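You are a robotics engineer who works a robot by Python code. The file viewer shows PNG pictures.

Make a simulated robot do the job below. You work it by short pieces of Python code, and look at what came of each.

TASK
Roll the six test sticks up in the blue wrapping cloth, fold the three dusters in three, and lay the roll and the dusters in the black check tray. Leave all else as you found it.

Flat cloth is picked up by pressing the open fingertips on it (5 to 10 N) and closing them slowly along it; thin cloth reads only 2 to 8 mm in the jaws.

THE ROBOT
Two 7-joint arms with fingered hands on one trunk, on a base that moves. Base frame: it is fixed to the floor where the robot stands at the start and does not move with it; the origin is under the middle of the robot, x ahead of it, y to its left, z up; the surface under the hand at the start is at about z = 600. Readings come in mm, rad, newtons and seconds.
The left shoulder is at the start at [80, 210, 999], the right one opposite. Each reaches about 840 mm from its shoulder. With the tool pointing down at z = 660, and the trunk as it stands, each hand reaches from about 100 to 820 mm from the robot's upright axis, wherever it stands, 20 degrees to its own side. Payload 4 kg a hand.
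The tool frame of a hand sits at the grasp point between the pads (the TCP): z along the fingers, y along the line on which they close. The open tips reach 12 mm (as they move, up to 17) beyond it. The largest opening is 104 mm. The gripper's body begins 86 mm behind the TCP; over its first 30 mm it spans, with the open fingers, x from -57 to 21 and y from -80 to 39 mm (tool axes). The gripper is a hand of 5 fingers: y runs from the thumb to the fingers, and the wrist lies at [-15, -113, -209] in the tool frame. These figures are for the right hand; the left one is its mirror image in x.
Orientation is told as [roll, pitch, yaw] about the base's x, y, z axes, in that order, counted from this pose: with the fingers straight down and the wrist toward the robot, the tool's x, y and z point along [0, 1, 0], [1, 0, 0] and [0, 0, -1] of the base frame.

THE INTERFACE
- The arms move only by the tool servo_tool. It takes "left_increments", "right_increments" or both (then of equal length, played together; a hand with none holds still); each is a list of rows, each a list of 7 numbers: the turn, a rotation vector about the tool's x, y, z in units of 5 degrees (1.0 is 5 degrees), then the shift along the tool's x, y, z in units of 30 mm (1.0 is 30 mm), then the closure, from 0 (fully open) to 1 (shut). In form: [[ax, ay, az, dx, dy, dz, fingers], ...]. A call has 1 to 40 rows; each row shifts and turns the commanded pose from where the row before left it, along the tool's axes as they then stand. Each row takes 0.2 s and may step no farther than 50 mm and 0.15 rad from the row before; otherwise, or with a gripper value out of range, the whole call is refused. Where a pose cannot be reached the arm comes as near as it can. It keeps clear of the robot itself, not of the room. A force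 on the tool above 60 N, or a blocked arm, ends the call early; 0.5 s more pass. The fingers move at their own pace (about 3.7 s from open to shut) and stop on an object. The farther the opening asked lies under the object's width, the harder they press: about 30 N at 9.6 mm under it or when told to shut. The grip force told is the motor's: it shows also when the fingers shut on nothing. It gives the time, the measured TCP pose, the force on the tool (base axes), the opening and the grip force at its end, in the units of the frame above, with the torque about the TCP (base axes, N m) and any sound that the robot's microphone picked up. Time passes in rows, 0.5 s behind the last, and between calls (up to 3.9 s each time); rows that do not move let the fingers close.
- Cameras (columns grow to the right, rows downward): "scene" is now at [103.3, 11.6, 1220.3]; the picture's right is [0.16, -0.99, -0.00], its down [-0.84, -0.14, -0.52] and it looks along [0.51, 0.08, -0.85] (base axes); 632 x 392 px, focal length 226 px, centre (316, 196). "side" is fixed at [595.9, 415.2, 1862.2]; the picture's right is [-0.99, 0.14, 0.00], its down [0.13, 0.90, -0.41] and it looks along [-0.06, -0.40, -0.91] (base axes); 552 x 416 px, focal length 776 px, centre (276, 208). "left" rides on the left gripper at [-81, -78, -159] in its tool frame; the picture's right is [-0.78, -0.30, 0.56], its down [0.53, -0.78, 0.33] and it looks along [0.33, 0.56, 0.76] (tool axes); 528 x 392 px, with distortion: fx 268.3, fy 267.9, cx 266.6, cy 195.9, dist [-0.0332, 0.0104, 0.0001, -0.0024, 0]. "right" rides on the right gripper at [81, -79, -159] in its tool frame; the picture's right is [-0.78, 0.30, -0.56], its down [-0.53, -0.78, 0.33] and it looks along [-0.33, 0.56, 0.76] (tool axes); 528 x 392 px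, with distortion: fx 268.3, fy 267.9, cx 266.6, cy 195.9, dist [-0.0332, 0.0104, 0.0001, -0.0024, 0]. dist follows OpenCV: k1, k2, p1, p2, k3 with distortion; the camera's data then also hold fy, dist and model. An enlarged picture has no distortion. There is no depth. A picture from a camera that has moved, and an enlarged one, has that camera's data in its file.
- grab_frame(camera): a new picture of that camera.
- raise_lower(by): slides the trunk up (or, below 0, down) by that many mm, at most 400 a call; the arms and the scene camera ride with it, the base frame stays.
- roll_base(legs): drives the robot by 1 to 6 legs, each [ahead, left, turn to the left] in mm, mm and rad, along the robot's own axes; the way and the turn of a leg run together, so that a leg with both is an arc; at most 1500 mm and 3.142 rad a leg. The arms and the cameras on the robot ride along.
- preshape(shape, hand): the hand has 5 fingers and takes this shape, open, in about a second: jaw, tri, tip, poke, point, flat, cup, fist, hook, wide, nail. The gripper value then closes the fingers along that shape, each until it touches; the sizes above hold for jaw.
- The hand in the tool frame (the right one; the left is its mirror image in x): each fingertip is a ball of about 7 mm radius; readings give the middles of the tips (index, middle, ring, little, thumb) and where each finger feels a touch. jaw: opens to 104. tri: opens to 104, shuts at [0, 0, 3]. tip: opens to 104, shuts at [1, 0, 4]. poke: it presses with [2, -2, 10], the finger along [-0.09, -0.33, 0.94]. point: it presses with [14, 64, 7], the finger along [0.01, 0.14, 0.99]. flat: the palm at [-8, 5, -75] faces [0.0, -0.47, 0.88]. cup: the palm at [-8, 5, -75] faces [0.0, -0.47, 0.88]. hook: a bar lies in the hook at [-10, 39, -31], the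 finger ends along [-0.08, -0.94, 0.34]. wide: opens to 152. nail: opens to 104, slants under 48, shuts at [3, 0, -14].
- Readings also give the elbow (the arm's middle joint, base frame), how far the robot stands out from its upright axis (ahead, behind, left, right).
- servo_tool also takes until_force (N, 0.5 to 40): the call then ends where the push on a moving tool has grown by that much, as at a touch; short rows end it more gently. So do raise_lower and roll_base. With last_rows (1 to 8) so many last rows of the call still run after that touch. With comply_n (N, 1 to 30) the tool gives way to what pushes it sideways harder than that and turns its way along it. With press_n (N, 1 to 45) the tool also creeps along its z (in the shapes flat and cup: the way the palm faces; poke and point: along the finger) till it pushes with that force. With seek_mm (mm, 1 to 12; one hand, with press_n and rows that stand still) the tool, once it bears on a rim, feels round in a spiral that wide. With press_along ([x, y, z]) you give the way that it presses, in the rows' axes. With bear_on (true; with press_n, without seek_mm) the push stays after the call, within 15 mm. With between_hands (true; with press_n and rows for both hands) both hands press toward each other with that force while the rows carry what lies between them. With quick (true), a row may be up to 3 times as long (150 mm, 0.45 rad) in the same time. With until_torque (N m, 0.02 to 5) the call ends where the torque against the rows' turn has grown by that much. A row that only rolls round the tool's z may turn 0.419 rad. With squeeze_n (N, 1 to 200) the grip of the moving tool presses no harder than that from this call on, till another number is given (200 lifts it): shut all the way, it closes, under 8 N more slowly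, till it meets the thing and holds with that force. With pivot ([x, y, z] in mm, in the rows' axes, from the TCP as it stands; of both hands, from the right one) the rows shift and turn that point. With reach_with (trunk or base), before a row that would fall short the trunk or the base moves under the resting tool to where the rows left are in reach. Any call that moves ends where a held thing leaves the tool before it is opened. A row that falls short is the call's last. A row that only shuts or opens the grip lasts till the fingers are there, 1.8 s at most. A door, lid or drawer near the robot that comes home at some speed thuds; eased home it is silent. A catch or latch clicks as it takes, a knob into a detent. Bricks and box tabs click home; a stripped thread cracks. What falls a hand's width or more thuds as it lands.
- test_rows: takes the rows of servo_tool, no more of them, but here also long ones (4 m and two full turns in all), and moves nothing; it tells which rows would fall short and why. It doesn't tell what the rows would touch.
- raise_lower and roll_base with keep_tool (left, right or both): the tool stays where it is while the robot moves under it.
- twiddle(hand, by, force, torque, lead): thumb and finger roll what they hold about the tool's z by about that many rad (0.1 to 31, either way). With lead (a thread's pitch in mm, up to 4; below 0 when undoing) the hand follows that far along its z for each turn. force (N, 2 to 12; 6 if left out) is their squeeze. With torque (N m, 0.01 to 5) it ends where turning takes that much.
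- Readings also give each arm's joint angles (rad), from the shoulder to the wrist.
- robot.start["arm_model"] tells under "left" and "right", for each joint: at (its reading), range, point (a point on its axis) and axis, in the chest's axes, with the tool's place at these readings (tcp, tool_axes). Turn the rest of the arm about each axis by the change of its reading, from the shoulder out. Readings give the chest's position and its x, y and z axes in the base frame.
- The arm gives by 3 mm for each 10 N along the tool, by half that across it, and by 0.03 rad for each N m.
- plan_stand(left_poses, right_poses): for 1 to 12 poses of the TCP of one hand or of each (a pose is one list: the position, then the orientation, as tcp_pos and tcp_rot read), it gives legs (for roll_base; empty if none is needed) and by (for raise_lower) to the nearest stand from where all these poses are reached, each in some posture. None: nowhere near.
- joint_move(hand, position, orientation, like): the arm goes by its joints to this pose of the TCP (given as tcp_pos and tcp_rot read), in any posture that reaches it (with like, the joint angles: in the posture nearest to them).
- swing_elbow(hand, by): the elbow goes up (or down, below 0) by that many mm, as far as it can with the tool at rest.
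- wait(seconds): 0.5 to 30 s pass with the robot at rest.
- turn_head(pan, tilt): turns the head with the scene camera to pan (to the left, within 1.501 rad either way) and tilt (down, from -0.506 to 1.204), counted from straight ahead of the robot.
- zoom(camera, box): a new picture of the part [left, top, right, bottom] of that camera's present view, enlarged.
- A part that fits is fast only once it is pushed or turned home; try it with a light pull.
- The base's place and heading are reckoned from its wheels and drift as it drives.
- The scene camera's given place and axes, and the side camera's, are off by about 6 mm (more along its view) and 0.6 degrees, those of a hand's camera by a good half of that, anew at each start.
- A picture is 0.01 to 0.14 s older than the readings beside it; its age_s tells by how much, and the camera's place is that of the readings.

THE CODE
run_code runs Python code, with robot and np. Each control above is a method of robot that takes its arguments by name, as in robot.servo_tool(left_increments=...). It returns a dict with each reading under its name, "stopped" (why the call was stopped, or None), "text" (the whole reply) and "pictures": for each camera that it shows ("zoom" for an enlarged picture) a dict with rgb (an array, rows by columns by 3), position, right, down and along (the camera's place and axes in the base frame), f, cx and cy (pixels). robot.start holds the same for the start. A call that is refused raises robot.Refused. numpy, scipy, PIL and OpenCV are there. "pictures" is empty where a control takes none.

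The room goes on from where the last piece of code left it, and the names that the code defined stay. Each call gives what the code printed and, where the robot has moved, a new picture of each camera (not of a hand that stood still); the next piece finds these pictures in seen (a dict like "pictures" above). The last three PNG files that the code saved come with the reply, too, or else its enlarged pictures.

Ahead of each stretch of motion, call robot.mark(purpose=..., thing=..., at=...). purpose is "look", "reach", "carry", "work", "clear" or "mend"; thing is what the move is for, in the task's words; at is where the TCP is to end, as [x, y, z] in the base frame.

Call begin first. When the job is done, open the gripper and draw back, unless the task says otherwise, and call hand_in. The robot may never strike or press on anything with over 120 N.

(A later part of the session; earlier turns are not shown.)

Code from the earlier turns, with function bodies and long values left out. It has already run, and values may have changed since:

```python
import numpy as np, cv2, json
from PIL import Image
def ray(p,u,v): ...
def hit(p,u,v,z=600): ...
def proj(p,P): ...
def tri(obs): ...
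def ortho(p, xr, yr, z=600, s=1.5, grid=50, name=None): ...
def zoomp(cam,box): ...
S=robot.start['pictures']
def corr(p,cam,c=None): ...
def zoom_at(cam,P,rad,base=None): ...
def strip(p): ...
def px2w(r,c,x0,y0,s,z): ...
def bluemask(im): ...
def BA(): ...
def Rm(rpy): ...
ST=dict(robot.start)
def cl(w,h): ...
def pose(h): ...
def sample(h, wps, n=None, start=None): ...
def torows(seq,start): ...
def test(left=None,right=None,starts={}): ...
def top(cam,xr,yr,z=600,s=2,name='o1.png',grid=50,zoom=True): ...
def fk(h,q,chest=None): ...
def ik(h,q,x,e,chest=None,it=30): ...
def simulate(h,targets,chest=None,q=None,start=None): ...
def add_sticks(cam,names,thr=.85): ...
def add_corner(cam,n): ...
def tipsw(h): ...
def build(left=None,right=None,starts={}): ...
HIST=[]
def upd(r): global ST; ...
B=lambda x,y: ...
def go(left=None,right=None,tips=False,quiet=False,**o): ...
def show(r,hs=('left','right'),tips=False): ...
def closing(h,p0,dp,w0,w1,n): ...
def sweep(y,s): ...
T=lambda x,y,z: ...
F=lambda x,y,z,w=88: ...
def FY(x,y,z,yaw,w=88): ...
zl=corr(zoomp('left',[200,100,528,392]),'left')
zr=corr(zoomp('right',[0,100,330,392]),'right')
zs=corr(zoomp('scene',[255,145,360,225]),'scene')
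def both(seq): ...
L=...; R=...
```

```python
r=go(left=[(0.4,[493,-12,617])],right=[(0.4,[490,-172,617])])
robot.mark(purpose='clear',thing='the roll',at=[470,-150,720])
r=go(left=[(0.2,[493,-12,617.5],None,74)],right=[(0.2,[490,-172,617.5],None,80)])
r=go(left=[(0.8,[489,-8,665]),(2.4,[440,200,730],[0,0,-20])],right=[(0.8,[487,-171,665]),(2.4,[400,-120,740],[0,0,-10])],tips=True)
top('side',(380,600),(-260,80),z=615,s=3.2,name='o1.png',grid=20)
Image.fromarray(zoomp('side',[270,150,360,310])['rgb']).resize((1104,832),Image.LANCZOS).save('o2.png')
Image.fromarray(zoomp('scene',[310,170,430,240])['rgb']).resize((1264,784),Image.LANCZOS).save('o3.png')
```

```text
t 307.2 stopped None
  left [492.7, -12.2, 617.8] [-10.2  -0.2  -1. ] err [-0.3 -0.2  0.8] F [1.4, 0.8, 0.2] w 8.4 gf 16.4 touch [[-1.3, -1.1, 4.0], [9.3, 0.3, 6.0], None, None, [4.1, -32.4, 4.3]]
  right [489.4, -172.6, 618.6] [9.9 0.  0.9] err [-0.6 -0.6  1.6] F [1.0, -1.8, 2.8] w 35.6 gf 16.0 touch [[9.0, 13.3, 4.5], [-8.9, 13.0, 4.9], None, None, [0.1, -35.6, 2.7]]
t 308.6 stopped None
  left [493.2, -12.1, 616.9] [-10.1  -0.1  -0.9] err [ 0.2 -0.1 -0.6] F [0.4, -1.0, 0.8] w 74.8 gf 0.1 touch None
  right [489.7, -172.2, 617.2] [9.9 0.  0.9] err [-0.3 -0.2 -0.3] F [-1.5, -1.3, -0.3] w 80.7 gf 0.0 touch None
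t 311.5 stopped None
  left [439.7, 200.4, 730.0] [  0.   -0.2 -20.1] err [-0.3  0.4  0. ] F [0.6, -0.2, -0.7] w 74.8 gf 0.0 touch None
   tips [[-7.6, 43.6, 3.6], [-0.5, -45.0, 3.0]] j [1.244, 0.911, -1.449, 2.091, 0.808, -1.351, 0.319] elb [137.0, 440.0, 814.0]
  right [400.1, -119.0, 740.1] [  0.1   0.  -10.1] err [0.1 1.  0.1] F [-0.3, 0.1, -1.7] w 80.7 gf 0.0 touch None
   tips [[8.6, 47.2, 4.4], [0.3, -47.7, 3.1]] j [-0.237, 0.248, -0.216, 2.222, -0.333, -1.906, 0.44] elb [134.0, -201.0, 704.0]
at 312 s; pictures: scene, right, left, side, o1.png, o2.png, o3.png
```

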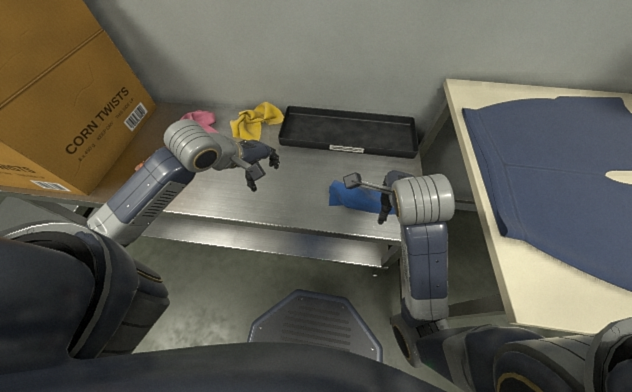

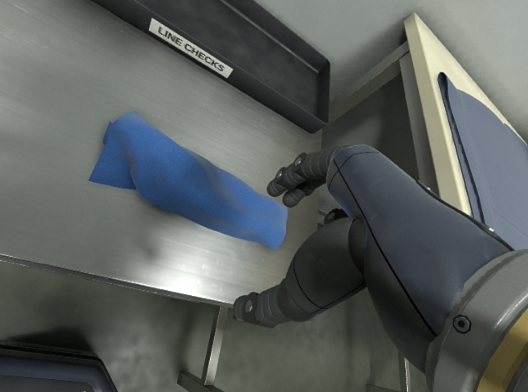

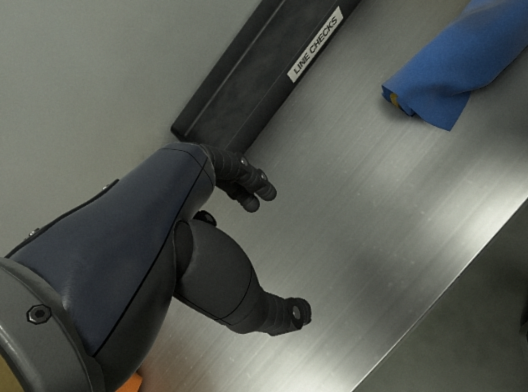

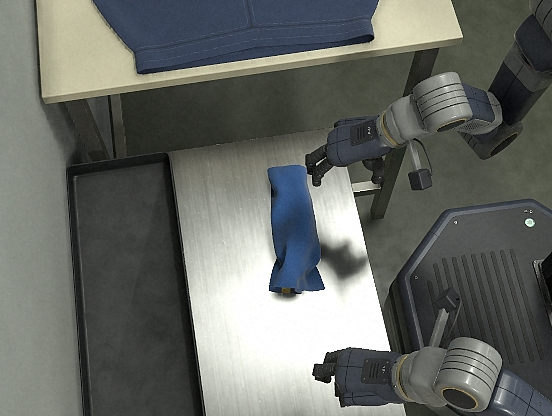

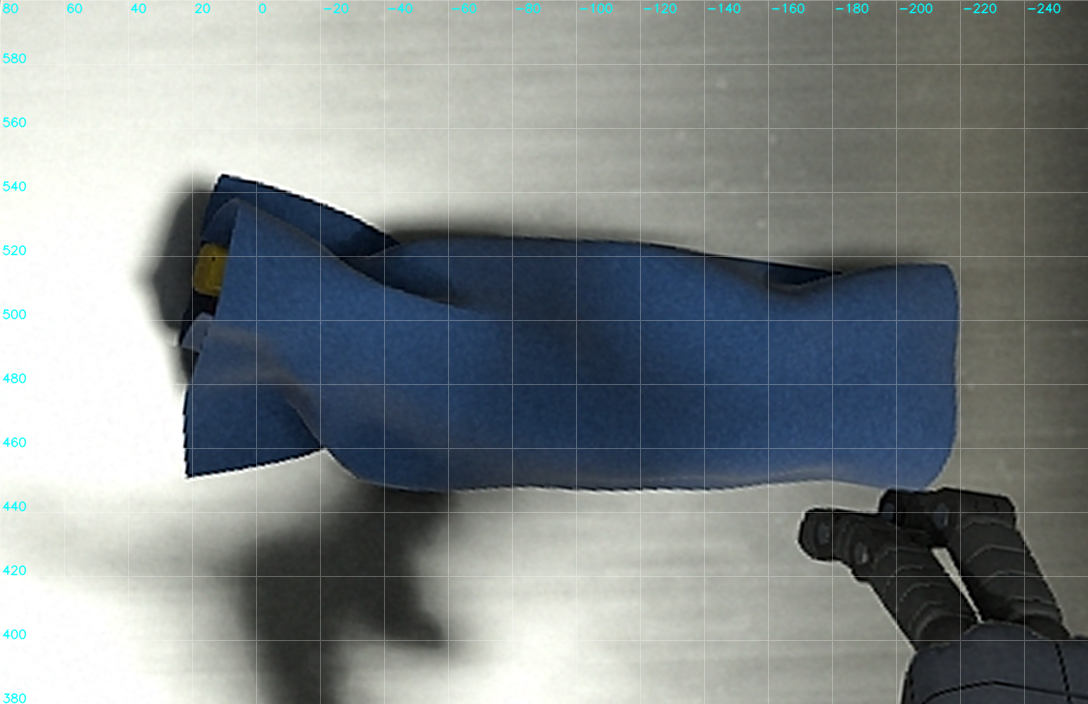

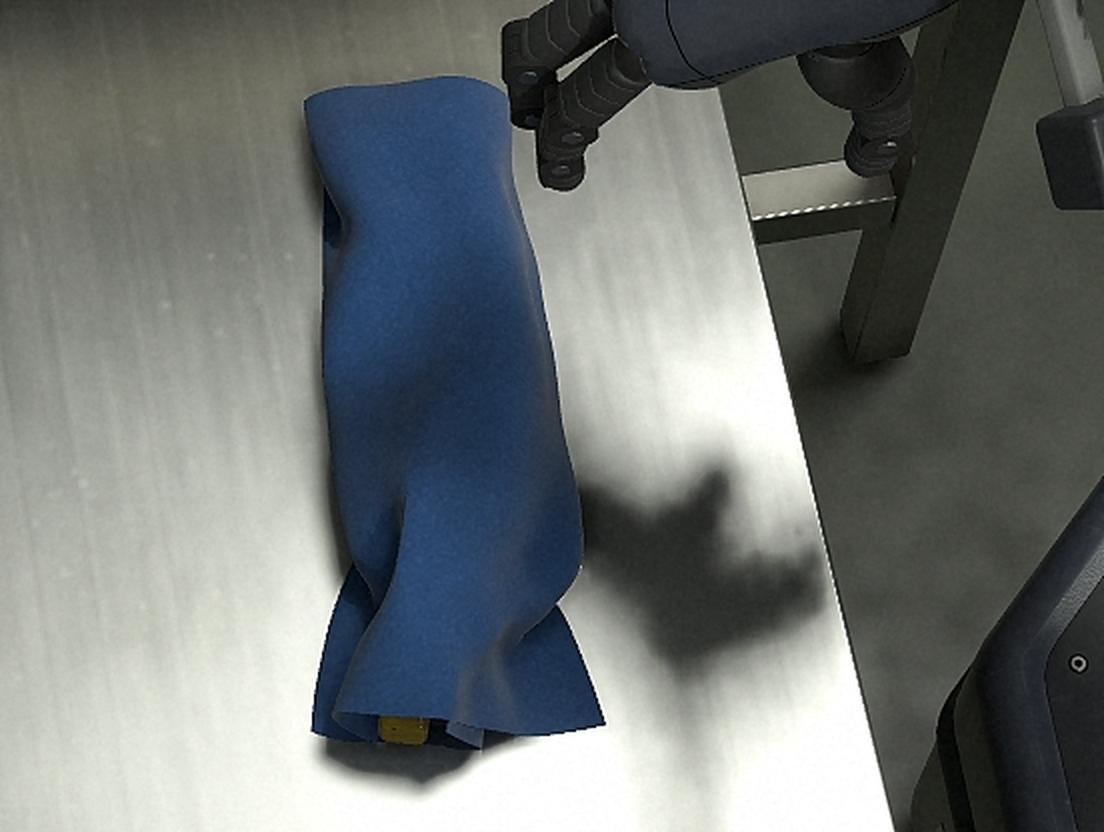

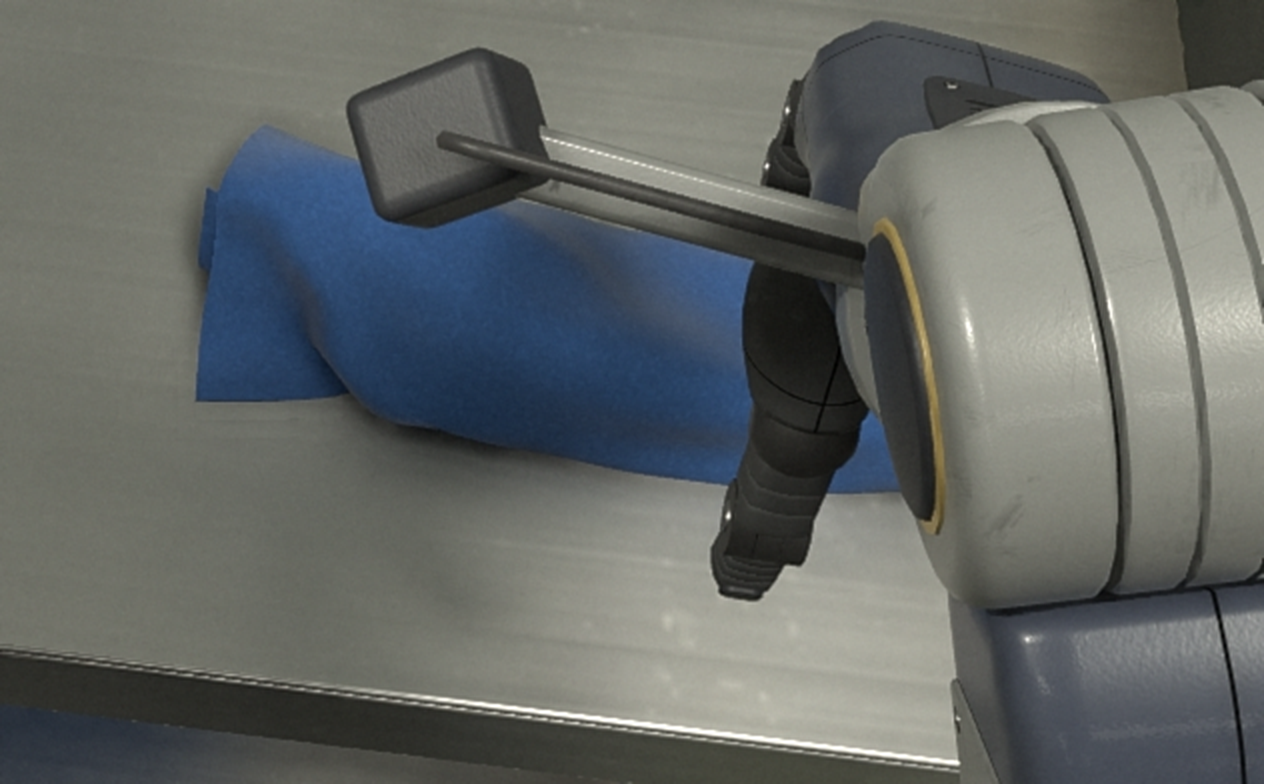

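```python
top('side',(380,620),(-260,80),z=615,s=3.2,name='o1.png',grid=20)
Image.fromarray(zoomp('left',[365,55,475,150])['rgb']).resize((1056,784),Image.LANCZOS).save('o2.png')
r=upd(robot.wait(seconds=3));print(r['t'])
top('side',(380,620),(-260,80),z=615,s=3.2,name='o3.png',grid=20)
```

```text
314.5
at 314 s; pictures: scene, side, o1.png, o2.png, o3.png
```

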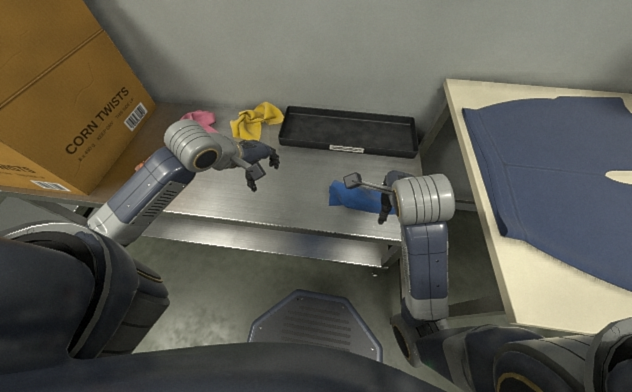

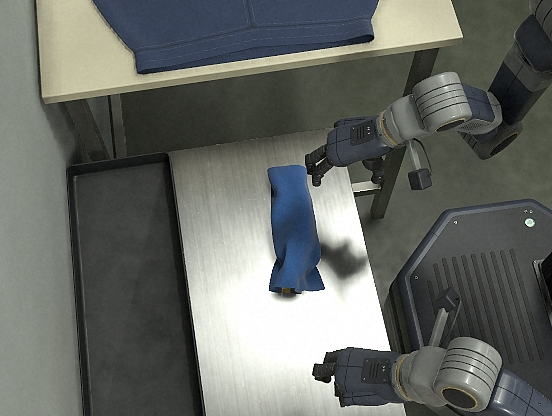

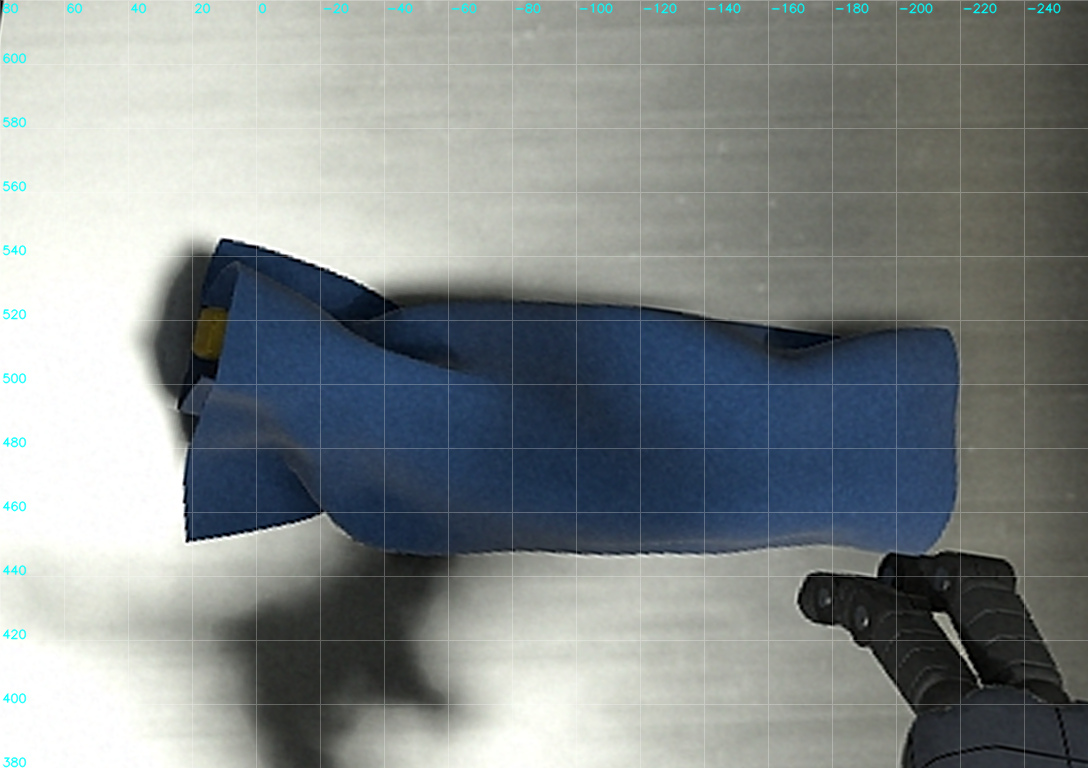

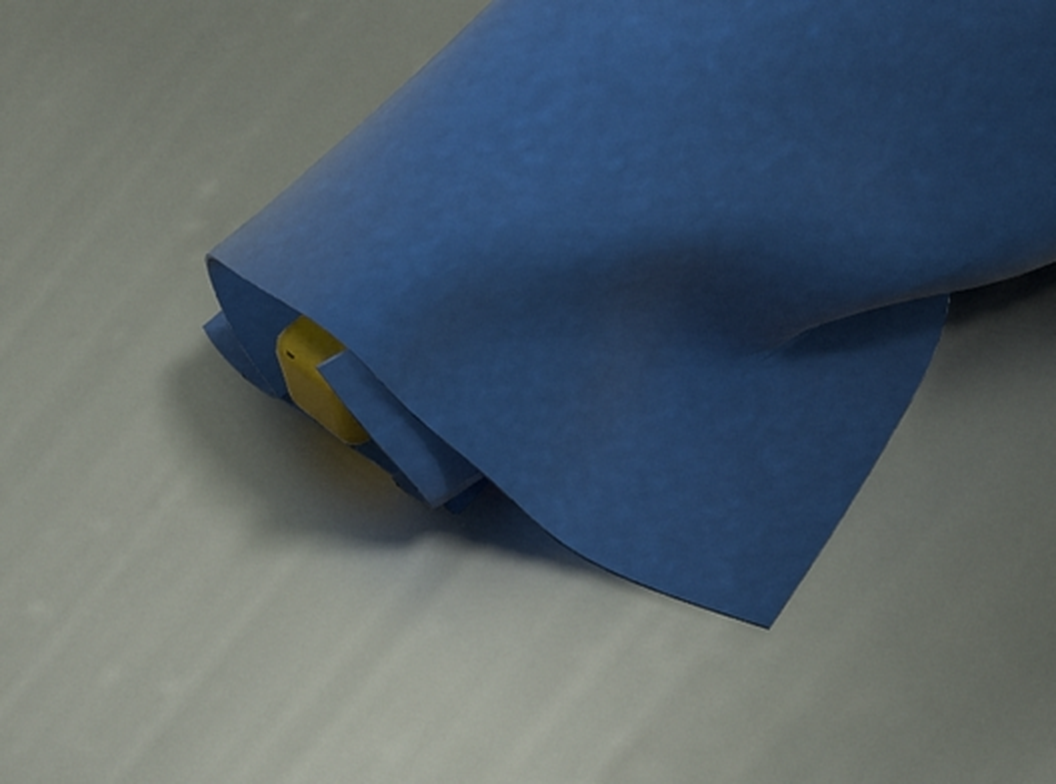

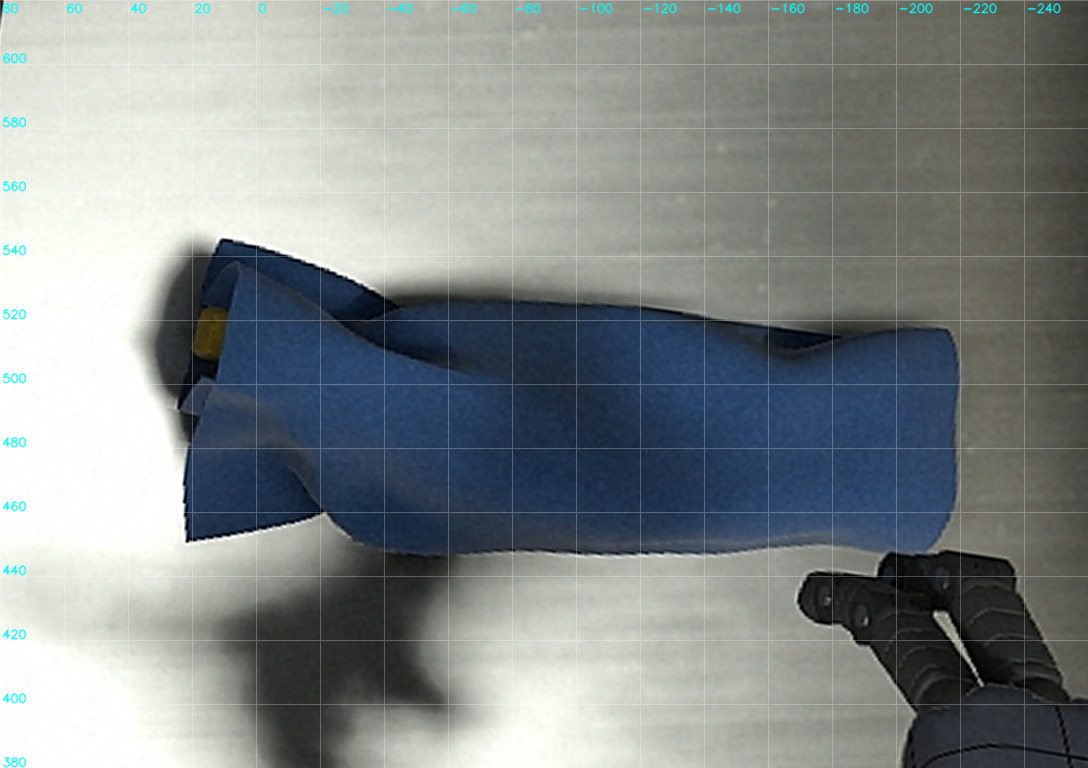

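```python
Image.fromarray(zoomp('scene',[0,120,260,392])['rgb']).resize((1264,784),Image.LANCZOS).save('o1.png')
p0=corr(S['scene'],'scene')
pa=corr(HIST[-1]['pictures']['scene'],'scene') if 'scene' in HIST[-1]['pictures'] else corr(robot.grab_frame(camera='scene')['pictures']['scene'],'scene')
for u,v in [(88,193),(160,104),(0,172),(45,197)]: print((u,v),hit(pa,u,v,600).round())
top('scene',(300,900),(150,950),z=600,s=1.5,name='o2.png',grid=50)
```

```text
(88, 193) [368. 785. 600.]
(160, 104) [819. 786. 600.]
(0, 172) [ 395. 1130.  600.]
(45, 197) [332. 907. 600.]
at 314 s; pictures: o1.png, o2.png
```

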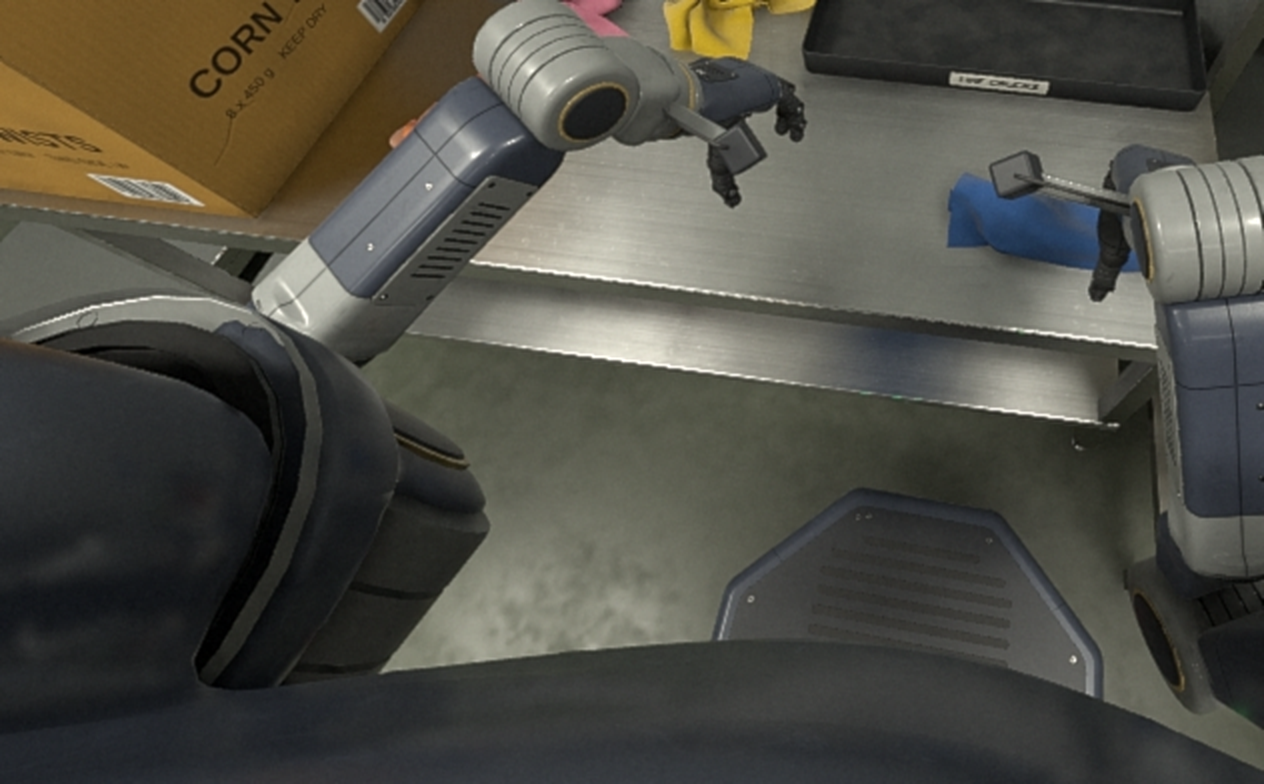

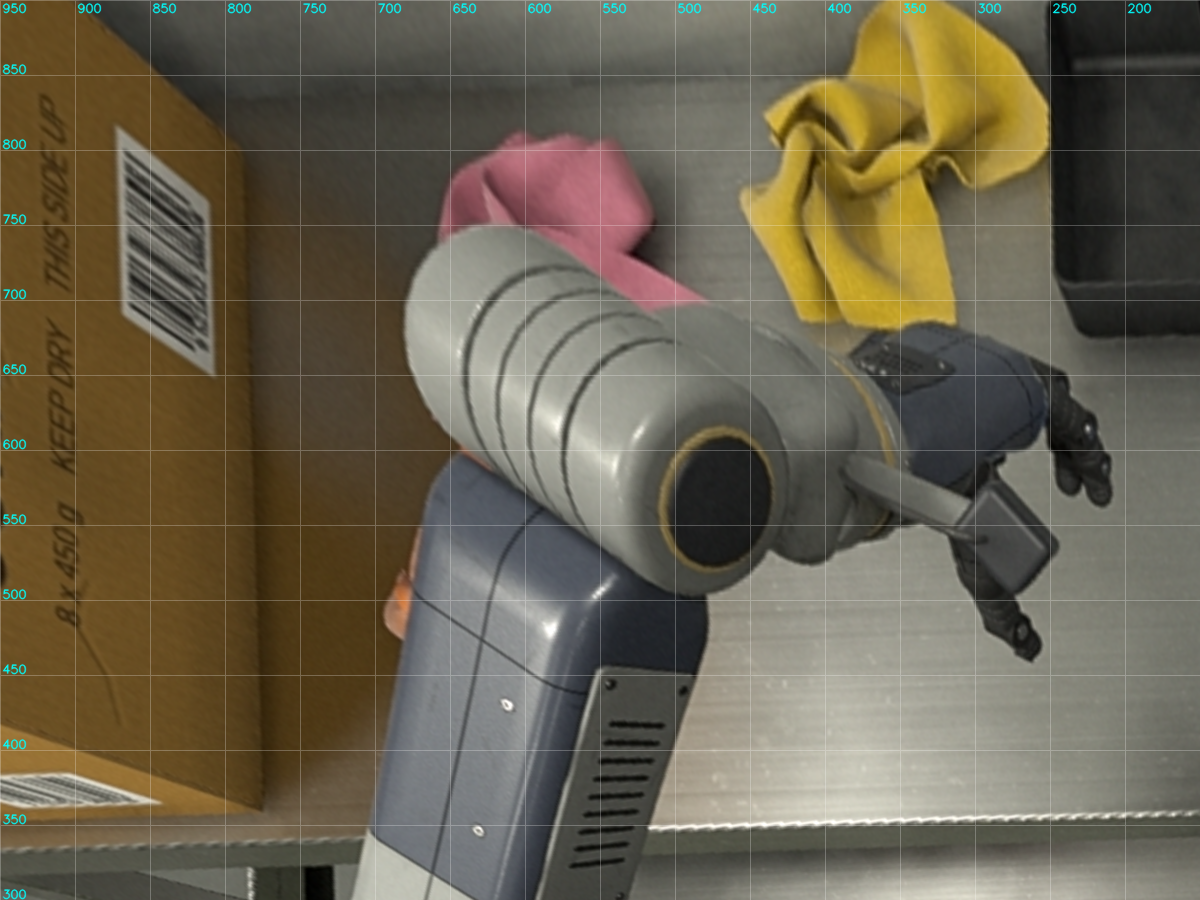

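```python
robot.mark(purpose='reach',thing='yellow duster',at=[690,370,650])
r=upd(robot.swing_elbow(hand='left',by=-105));show(r,['left'],True)
r=upd(robot.roll_base(legs=[[45,280,0]]));CMD={'left':None,'right':None};show(r,tips=True);print(r['robot x, y, heading'],r['chest position'])
zp=zoom_at('scene',[770,350,620],150);Image.fromarray(zp['rgb']).resize((1264,784),Image.LANCZOS).save('o1.png')
```

```text
t 316.3 stopped None
  left [439.6, 200.4, 729.4] [  0.   -0.1 -19.9] err [-0.4  0.4 -0.6] F [0.4, -1.3, 0.1] w 74.8 gf 0.1 touch None
   tips [[-7.6, 43.6, 3.6], [-0.5, -45.0, 3.0]] j [0.735, 0.365, -0.653, 2.091, 0.457, -1.724, -0.169] elb [140.0, 281.0, 713.0]
t 318.7 stopped None
  left [485.7, 485.8, 729.3] [  0.   -0.2 -19.9]  F [0.4, -0.4, 1.2] w 74.8 gf 0.1 touch None
   tips [[-7.6, 43.6, 3.6], [-0.5, -45.0, 3.0]] j [0.735, 0.367, -0.654, 2.089, 0.457, -1.721, -0.168] elb [186.0, 567.0, 713.0]
  right [445.0, 165.8, 740.2] [ -0.2   0.  -10.1]  F [-2.2, -1.3, -2.4] w 80.7 gf 0.1 touch None
   tips [[8.6, 47.2, 4.4], [0.3, -47.7, 3.1]] j [-0.239, 0.253, -0.218, 2.222, -0.335, -1.913, 0.435] elb [181.0, 85.0, 703.0]
[43.9, 284.1, -0.0] [47.1, 286.3, 998.3]
at 319 s; pictures: scene, right, left, side, o1.png
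```

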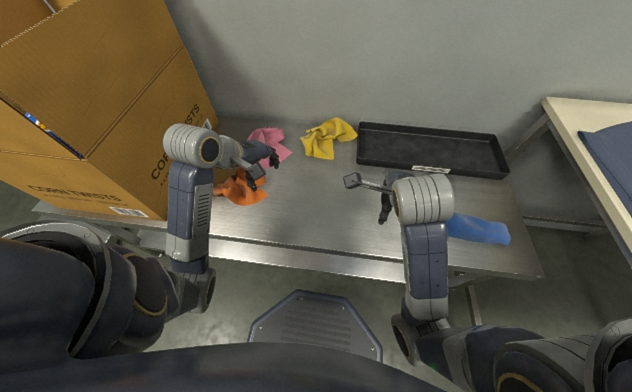

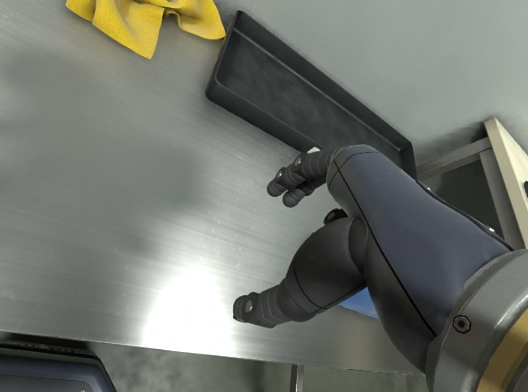

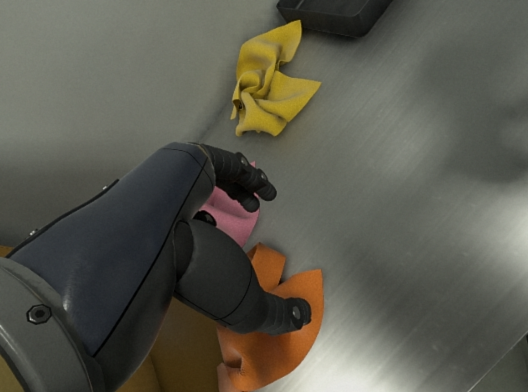

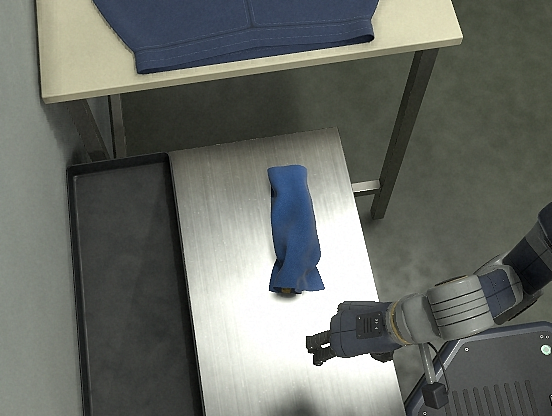

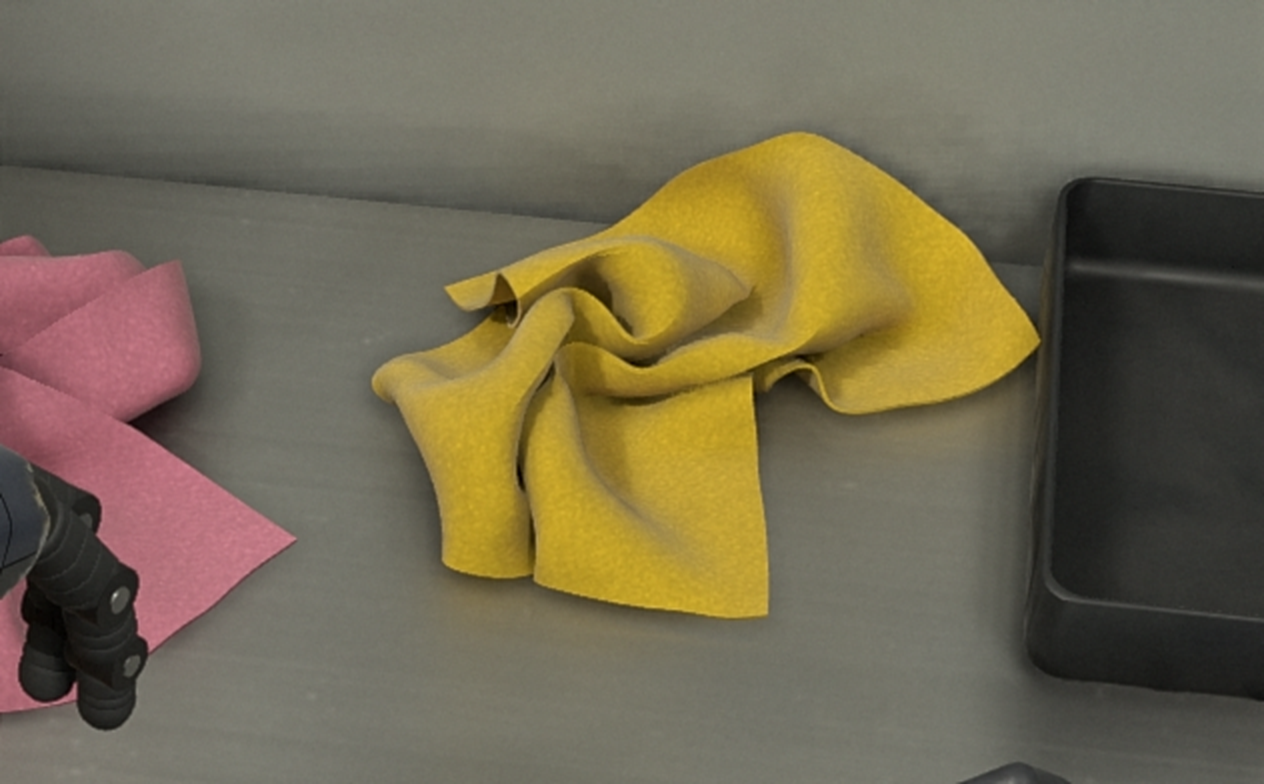

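```python
q1=top('side',(340,900),(200,780),z=605,s=2,name='o1.png')
q2=top('scene',(340,900),(200,780),z=605,s=2,name='o2.png')
from PIL import Image
p=robot.grab_frame(camera='scene')['pictures']['scene']
Image.fromarray(p['rgb']).resize((1264,784),Image.LANCZOS).save('o3.png')
import os; print(os.getcwd())
```

```text
/workdir/runs/start0
at 319 s; pictures: o1.png, o2.png, o3.png
```

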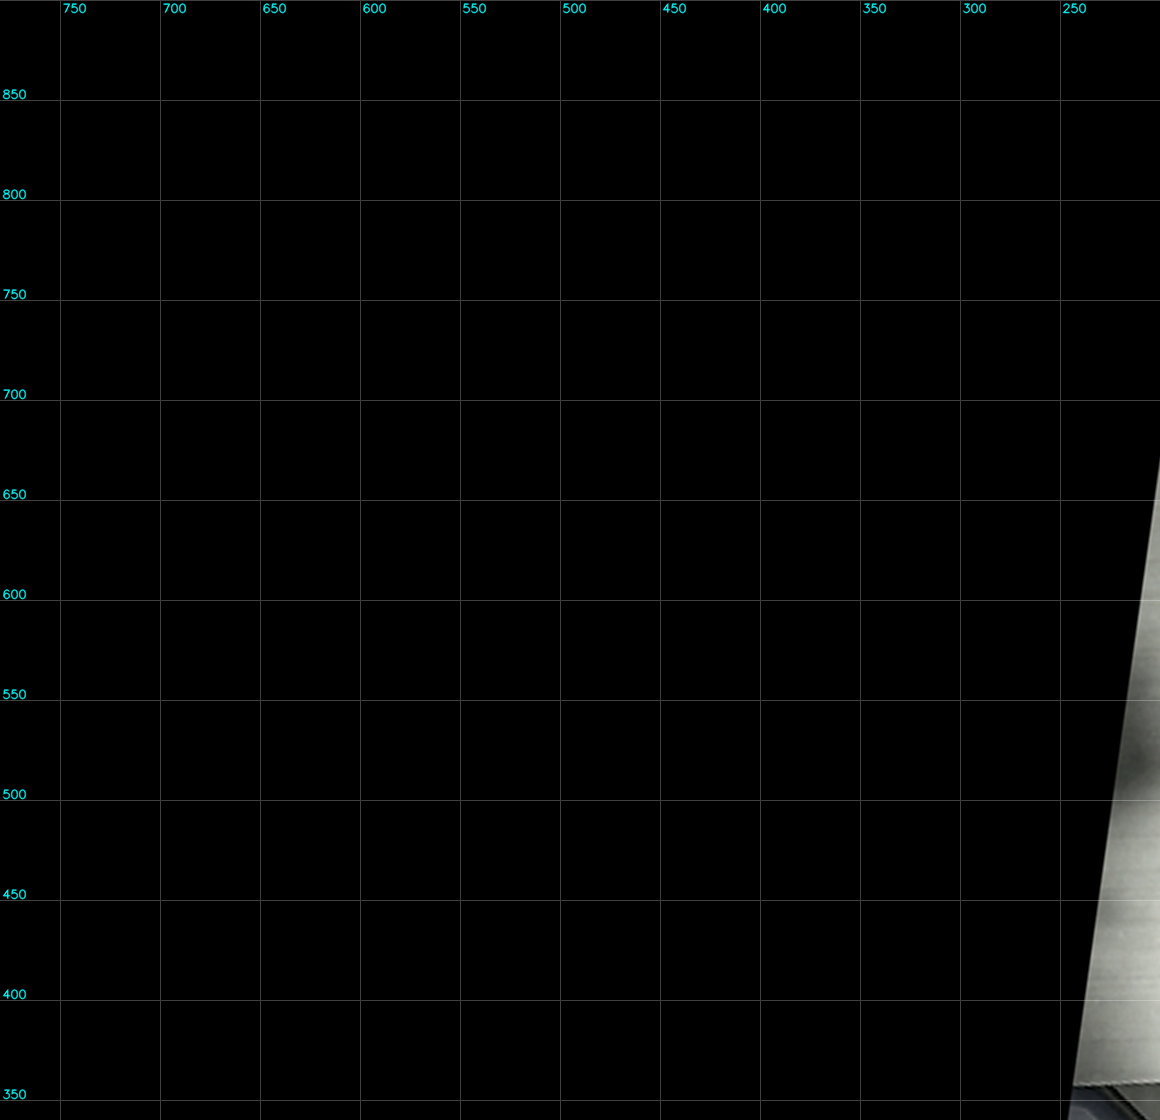

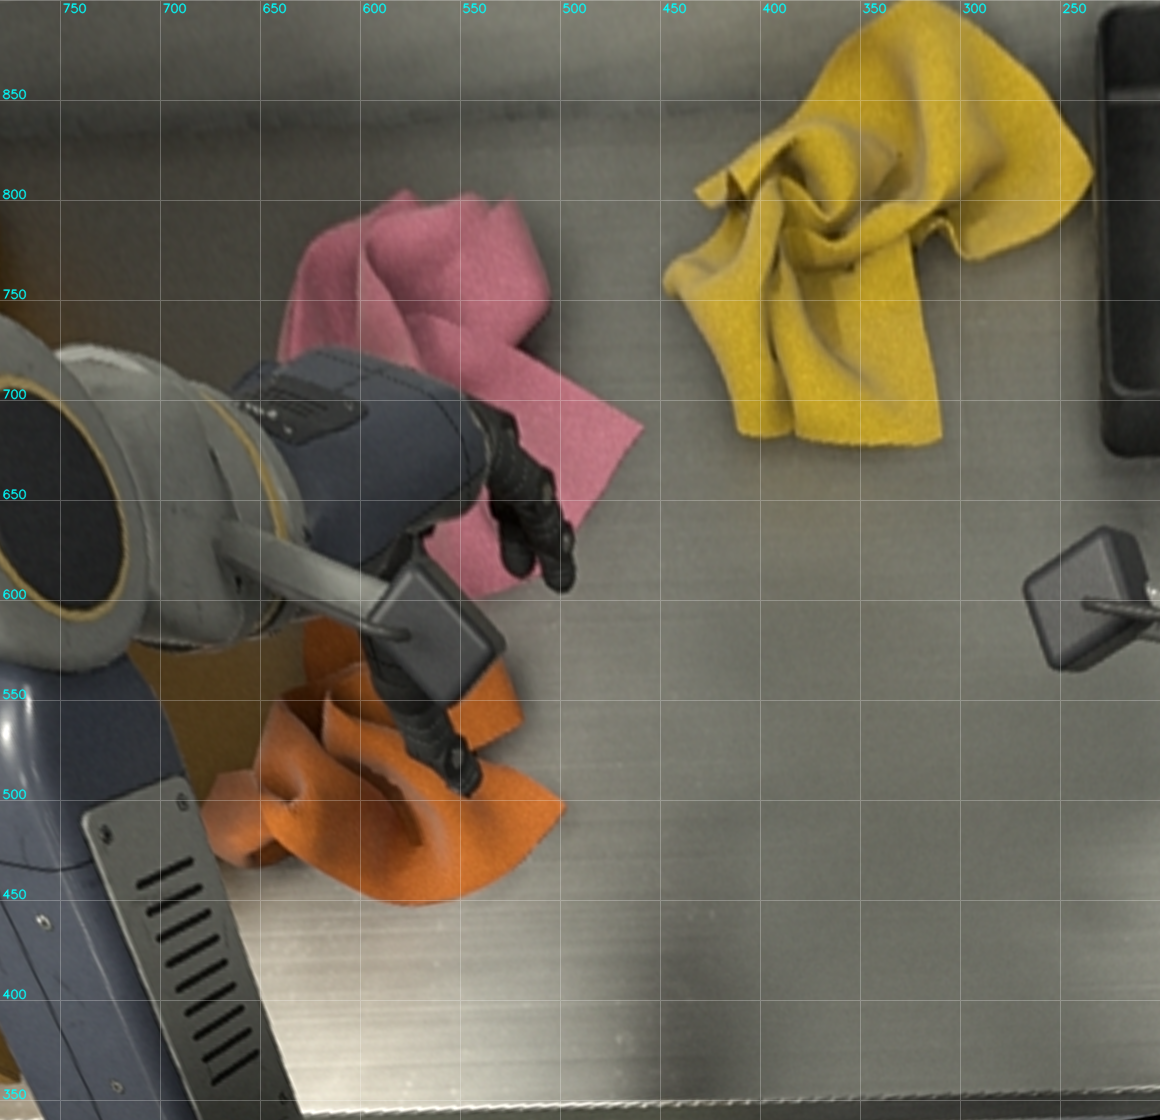

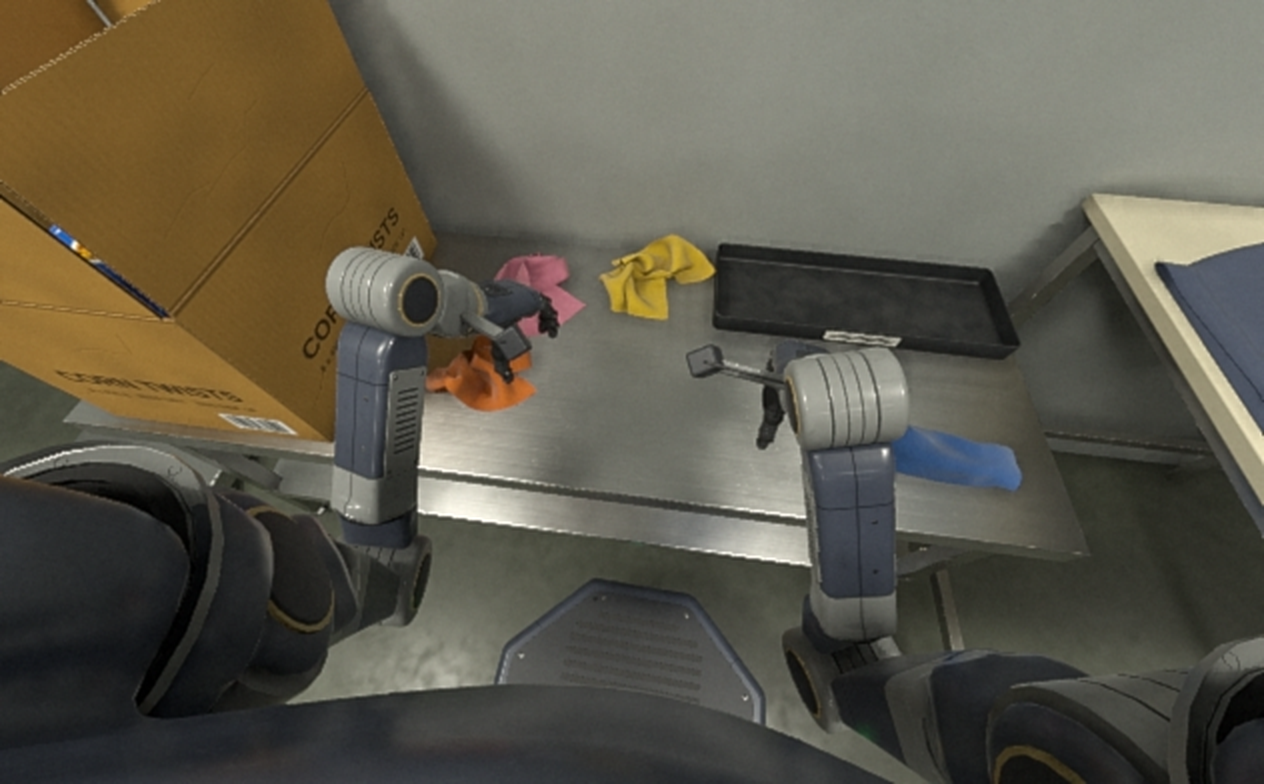

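```python
def save(p,name,k=1):
    im=Image.fromarray(p['rgb'])
    if k!=1: im=im.resize((int(im.width*k),int(im.height*k)),Image.LANCZOS)
    im.save(name)
pl=robot.grab_frame(camera='left')['pictures']['left']; save(pl,'o1.png',2)
pr=robot.grab_frame(camera='right')['pictures']['right']; save(pr,'o2.png',2)
pz=zoom_at('scene',[770,340,620],120); print(pz['rgb'].shape); save(pz,'o3.png',1.6)
```

```text
(392, 632, 3)
at 319 s; pictures: o1.png, o2.png, o3.png
```

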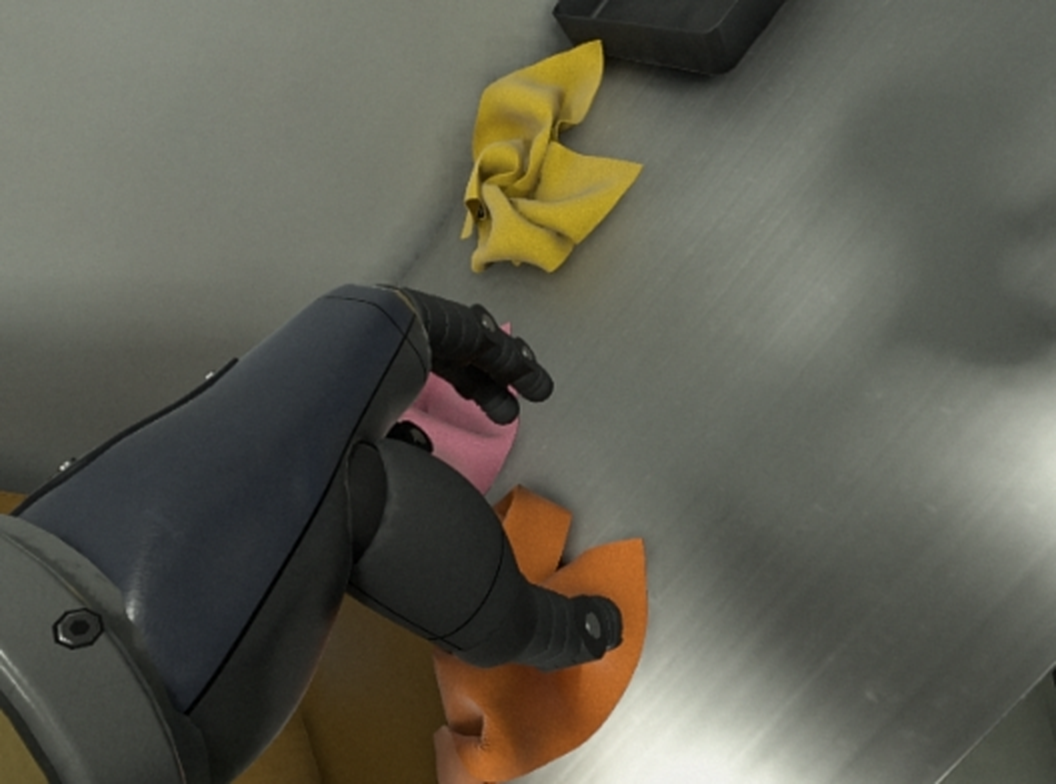

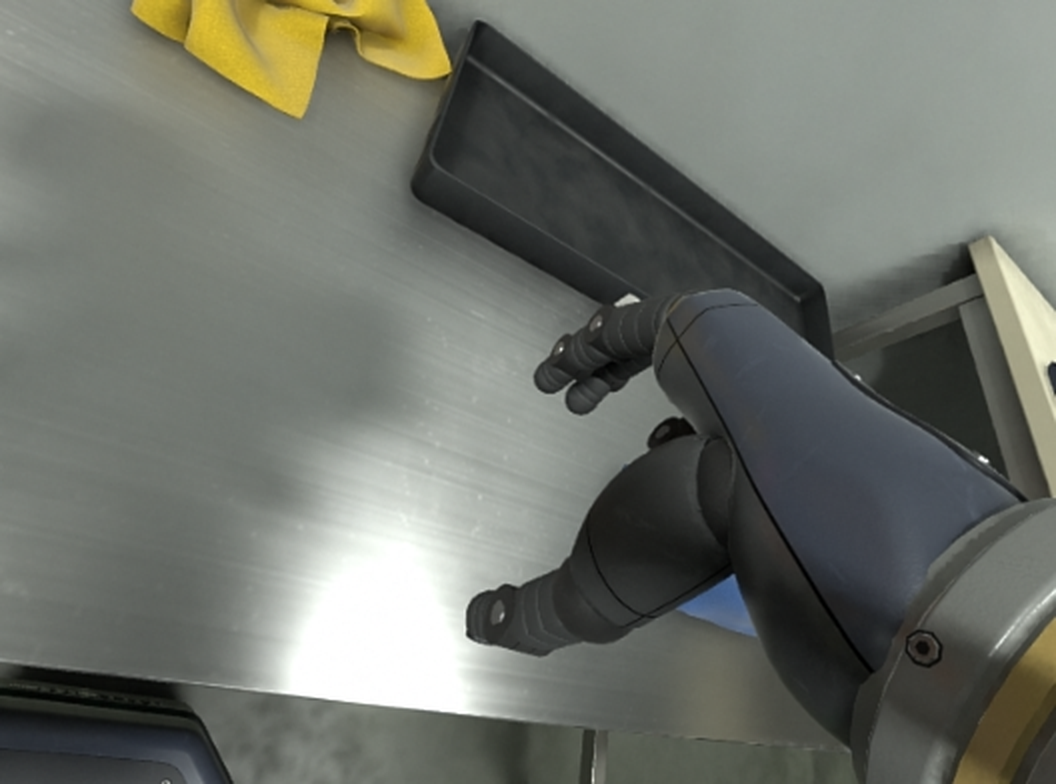

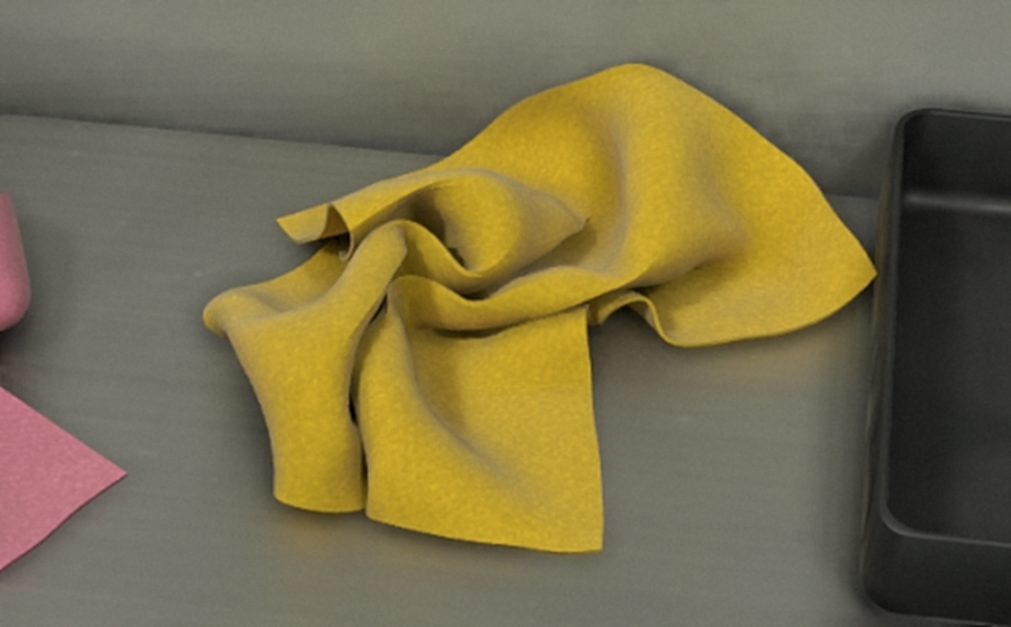

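```python
ql,qr,qz=corr(pl,'left'),corr(pr,'right'),corr(pz,'scene')
print('A',tri([(ql,643/2,164/2),(qr,302/2,118/2),(qz,602/1.6,550/1.6)]))
print('B',tri([(ql,602/2,40/2),(qr,452/2,72/2),(qz,877/1.6,273/1.6)]))
print('C',tri([(ql,461/2,238/2),(qz,277/1.6,220/1.6)]))
print('A z600',hit(qz,602/1.6,550/1.6,601),hit(ql,643/2,164/2,601),hit(qr,302/2,118/2,601))
print('edge',hit(qz,588/1.6,320/1.6,601),hit(qz,368/1.6,517/1.6,601))
print(ST['left_joint angles'],ST['right_joint angles'])
for j in robot.start['arm_model']['left']['joints'] if 'joints' in robot.start['arm_model']['left'] else [robot.start['arm_model']['left']]: print(j)
```

```text
A (array([683.30948592, 308.87641885, 602.69372715]), [0.13849616249174493, 0.2838276355716938, 0.39472214094133556])
B (array([796.15600219, 234.53600625, 621.00187039]), [1.1274836324818611, 0.6421592235332334, 0.5546670682042166])
C (array([807.85434578, 433.25328664, 602.08374896]), [0.15122741303639317, 0.1512274130361495])
A z600 [684.30533647 308.73531574 601.        ] [685.1913327  308.20125243 601.        ] [685.44099577 309.23267589 601.        ]
edge [780.65097178 324.82385249 601.        ] [685.25292815 381.85504178 601.        ]
[0.735, 0.367, -0.654, 2.089, 0.457, -1.721, -0.168] [-0.239, 0.253, -0.218, 2.222, -0.335, -1.913, 0.435]
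{'at': [0.6723, 1.25542, -1.81724, 2.34921, 0.52988, -1.69384, 1.64707], 'range': [[-1.8675, 1.8675], [-1.15192, 2.16421], [-2.56563, 2.56563], [0.03491, 2.56563], [-2.86234, 2.86234], [-2.00713, 2.00713], [-3.00197, 3.00197]], 'point': [[77.5, 209.9, 70.3], [77.6, 210.0, 0.3], [144.7, 263.2, -27.5], [290.1, 403.7, -87.6], [258.9, 311.6, -75.0], [231.5, 109.7, -64.3], [273.9, 109.7, -120.0]], 'axis': [[-0.0024, 0.0, 1.0], [0.6228, -0.7823, 0.0014], [-0.7445, -0.5921, 0.3084], [-0.385, 0.0035, -0.9229], [0.1345, 0.9895, -0.0524], [-0.7937, 0.0759, -0.6035], [-0.6053, 0.0003, 0.796]], 'slides': [False, False, False, False, False, False, False], 'tcp': [345.9, 94.7, -273.0], 'tool_axes': [[-0.0001, 1.0, -0.0004], [1.0, 0.0001, 0.0043], [0.0043, -0.0004, -1.0]]}
at 319 s; pictures: none, as the robot has not moved
```

```python
def U(a): a=np.radians(a); return np.array([np.cos(a),np.sin(a),0])
PA=np.array([683.3,308.9,0])+U(47)*(5+26)
print(PA)
simulate('left',[([640,380,700],[0,0,25]),([PA[0],PA[1],609.5],[0,0,45]),([520,400,660],[0,0,-35])])
test([(1.4,[660,370,690],[0,0,28],36),(2.4,[PA[0],PA[1],632],[0,0,45],36)]);
```

```text
[704.44194916 331.57196475   0.        ]
[640, 380, 700] [0, 0, 25] err 0.000 elbow [326. 520. 776.] wrist [531. 346. 909.] q [ 0.06  0.79 -0.68  1.36 -0.07 -1.63  0.97]
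[np.float64(704.4419491619374), np.float64(331.57196475019424), 609.5] [0, 0, 45] err 0.000 elbow [368. 434. 832.] wrist [614. 262. 819.] q [-0.3   1.04 -0.61  0.5  -0.12 -1.36  1.47]
[520, 400, 660] [0, 0, -35] err 0.000 elbow [193. 561. 713.] wrist [436. 477. 869.] q [ 0.61  0.36 -0.81  1.82  0.47 -1.43 -0.27]
every row is in reach
left fingertips at the last pose, as now bent (base frame): [[741.0, 356.0, 628.0], [729.0, 368.0, 628.0], [682.0, 344.0, 687.0], [672.0, 350.0, 693.0], [672.0, 299.0, 629.0]]
at 319 s; pictures: scene, side
```

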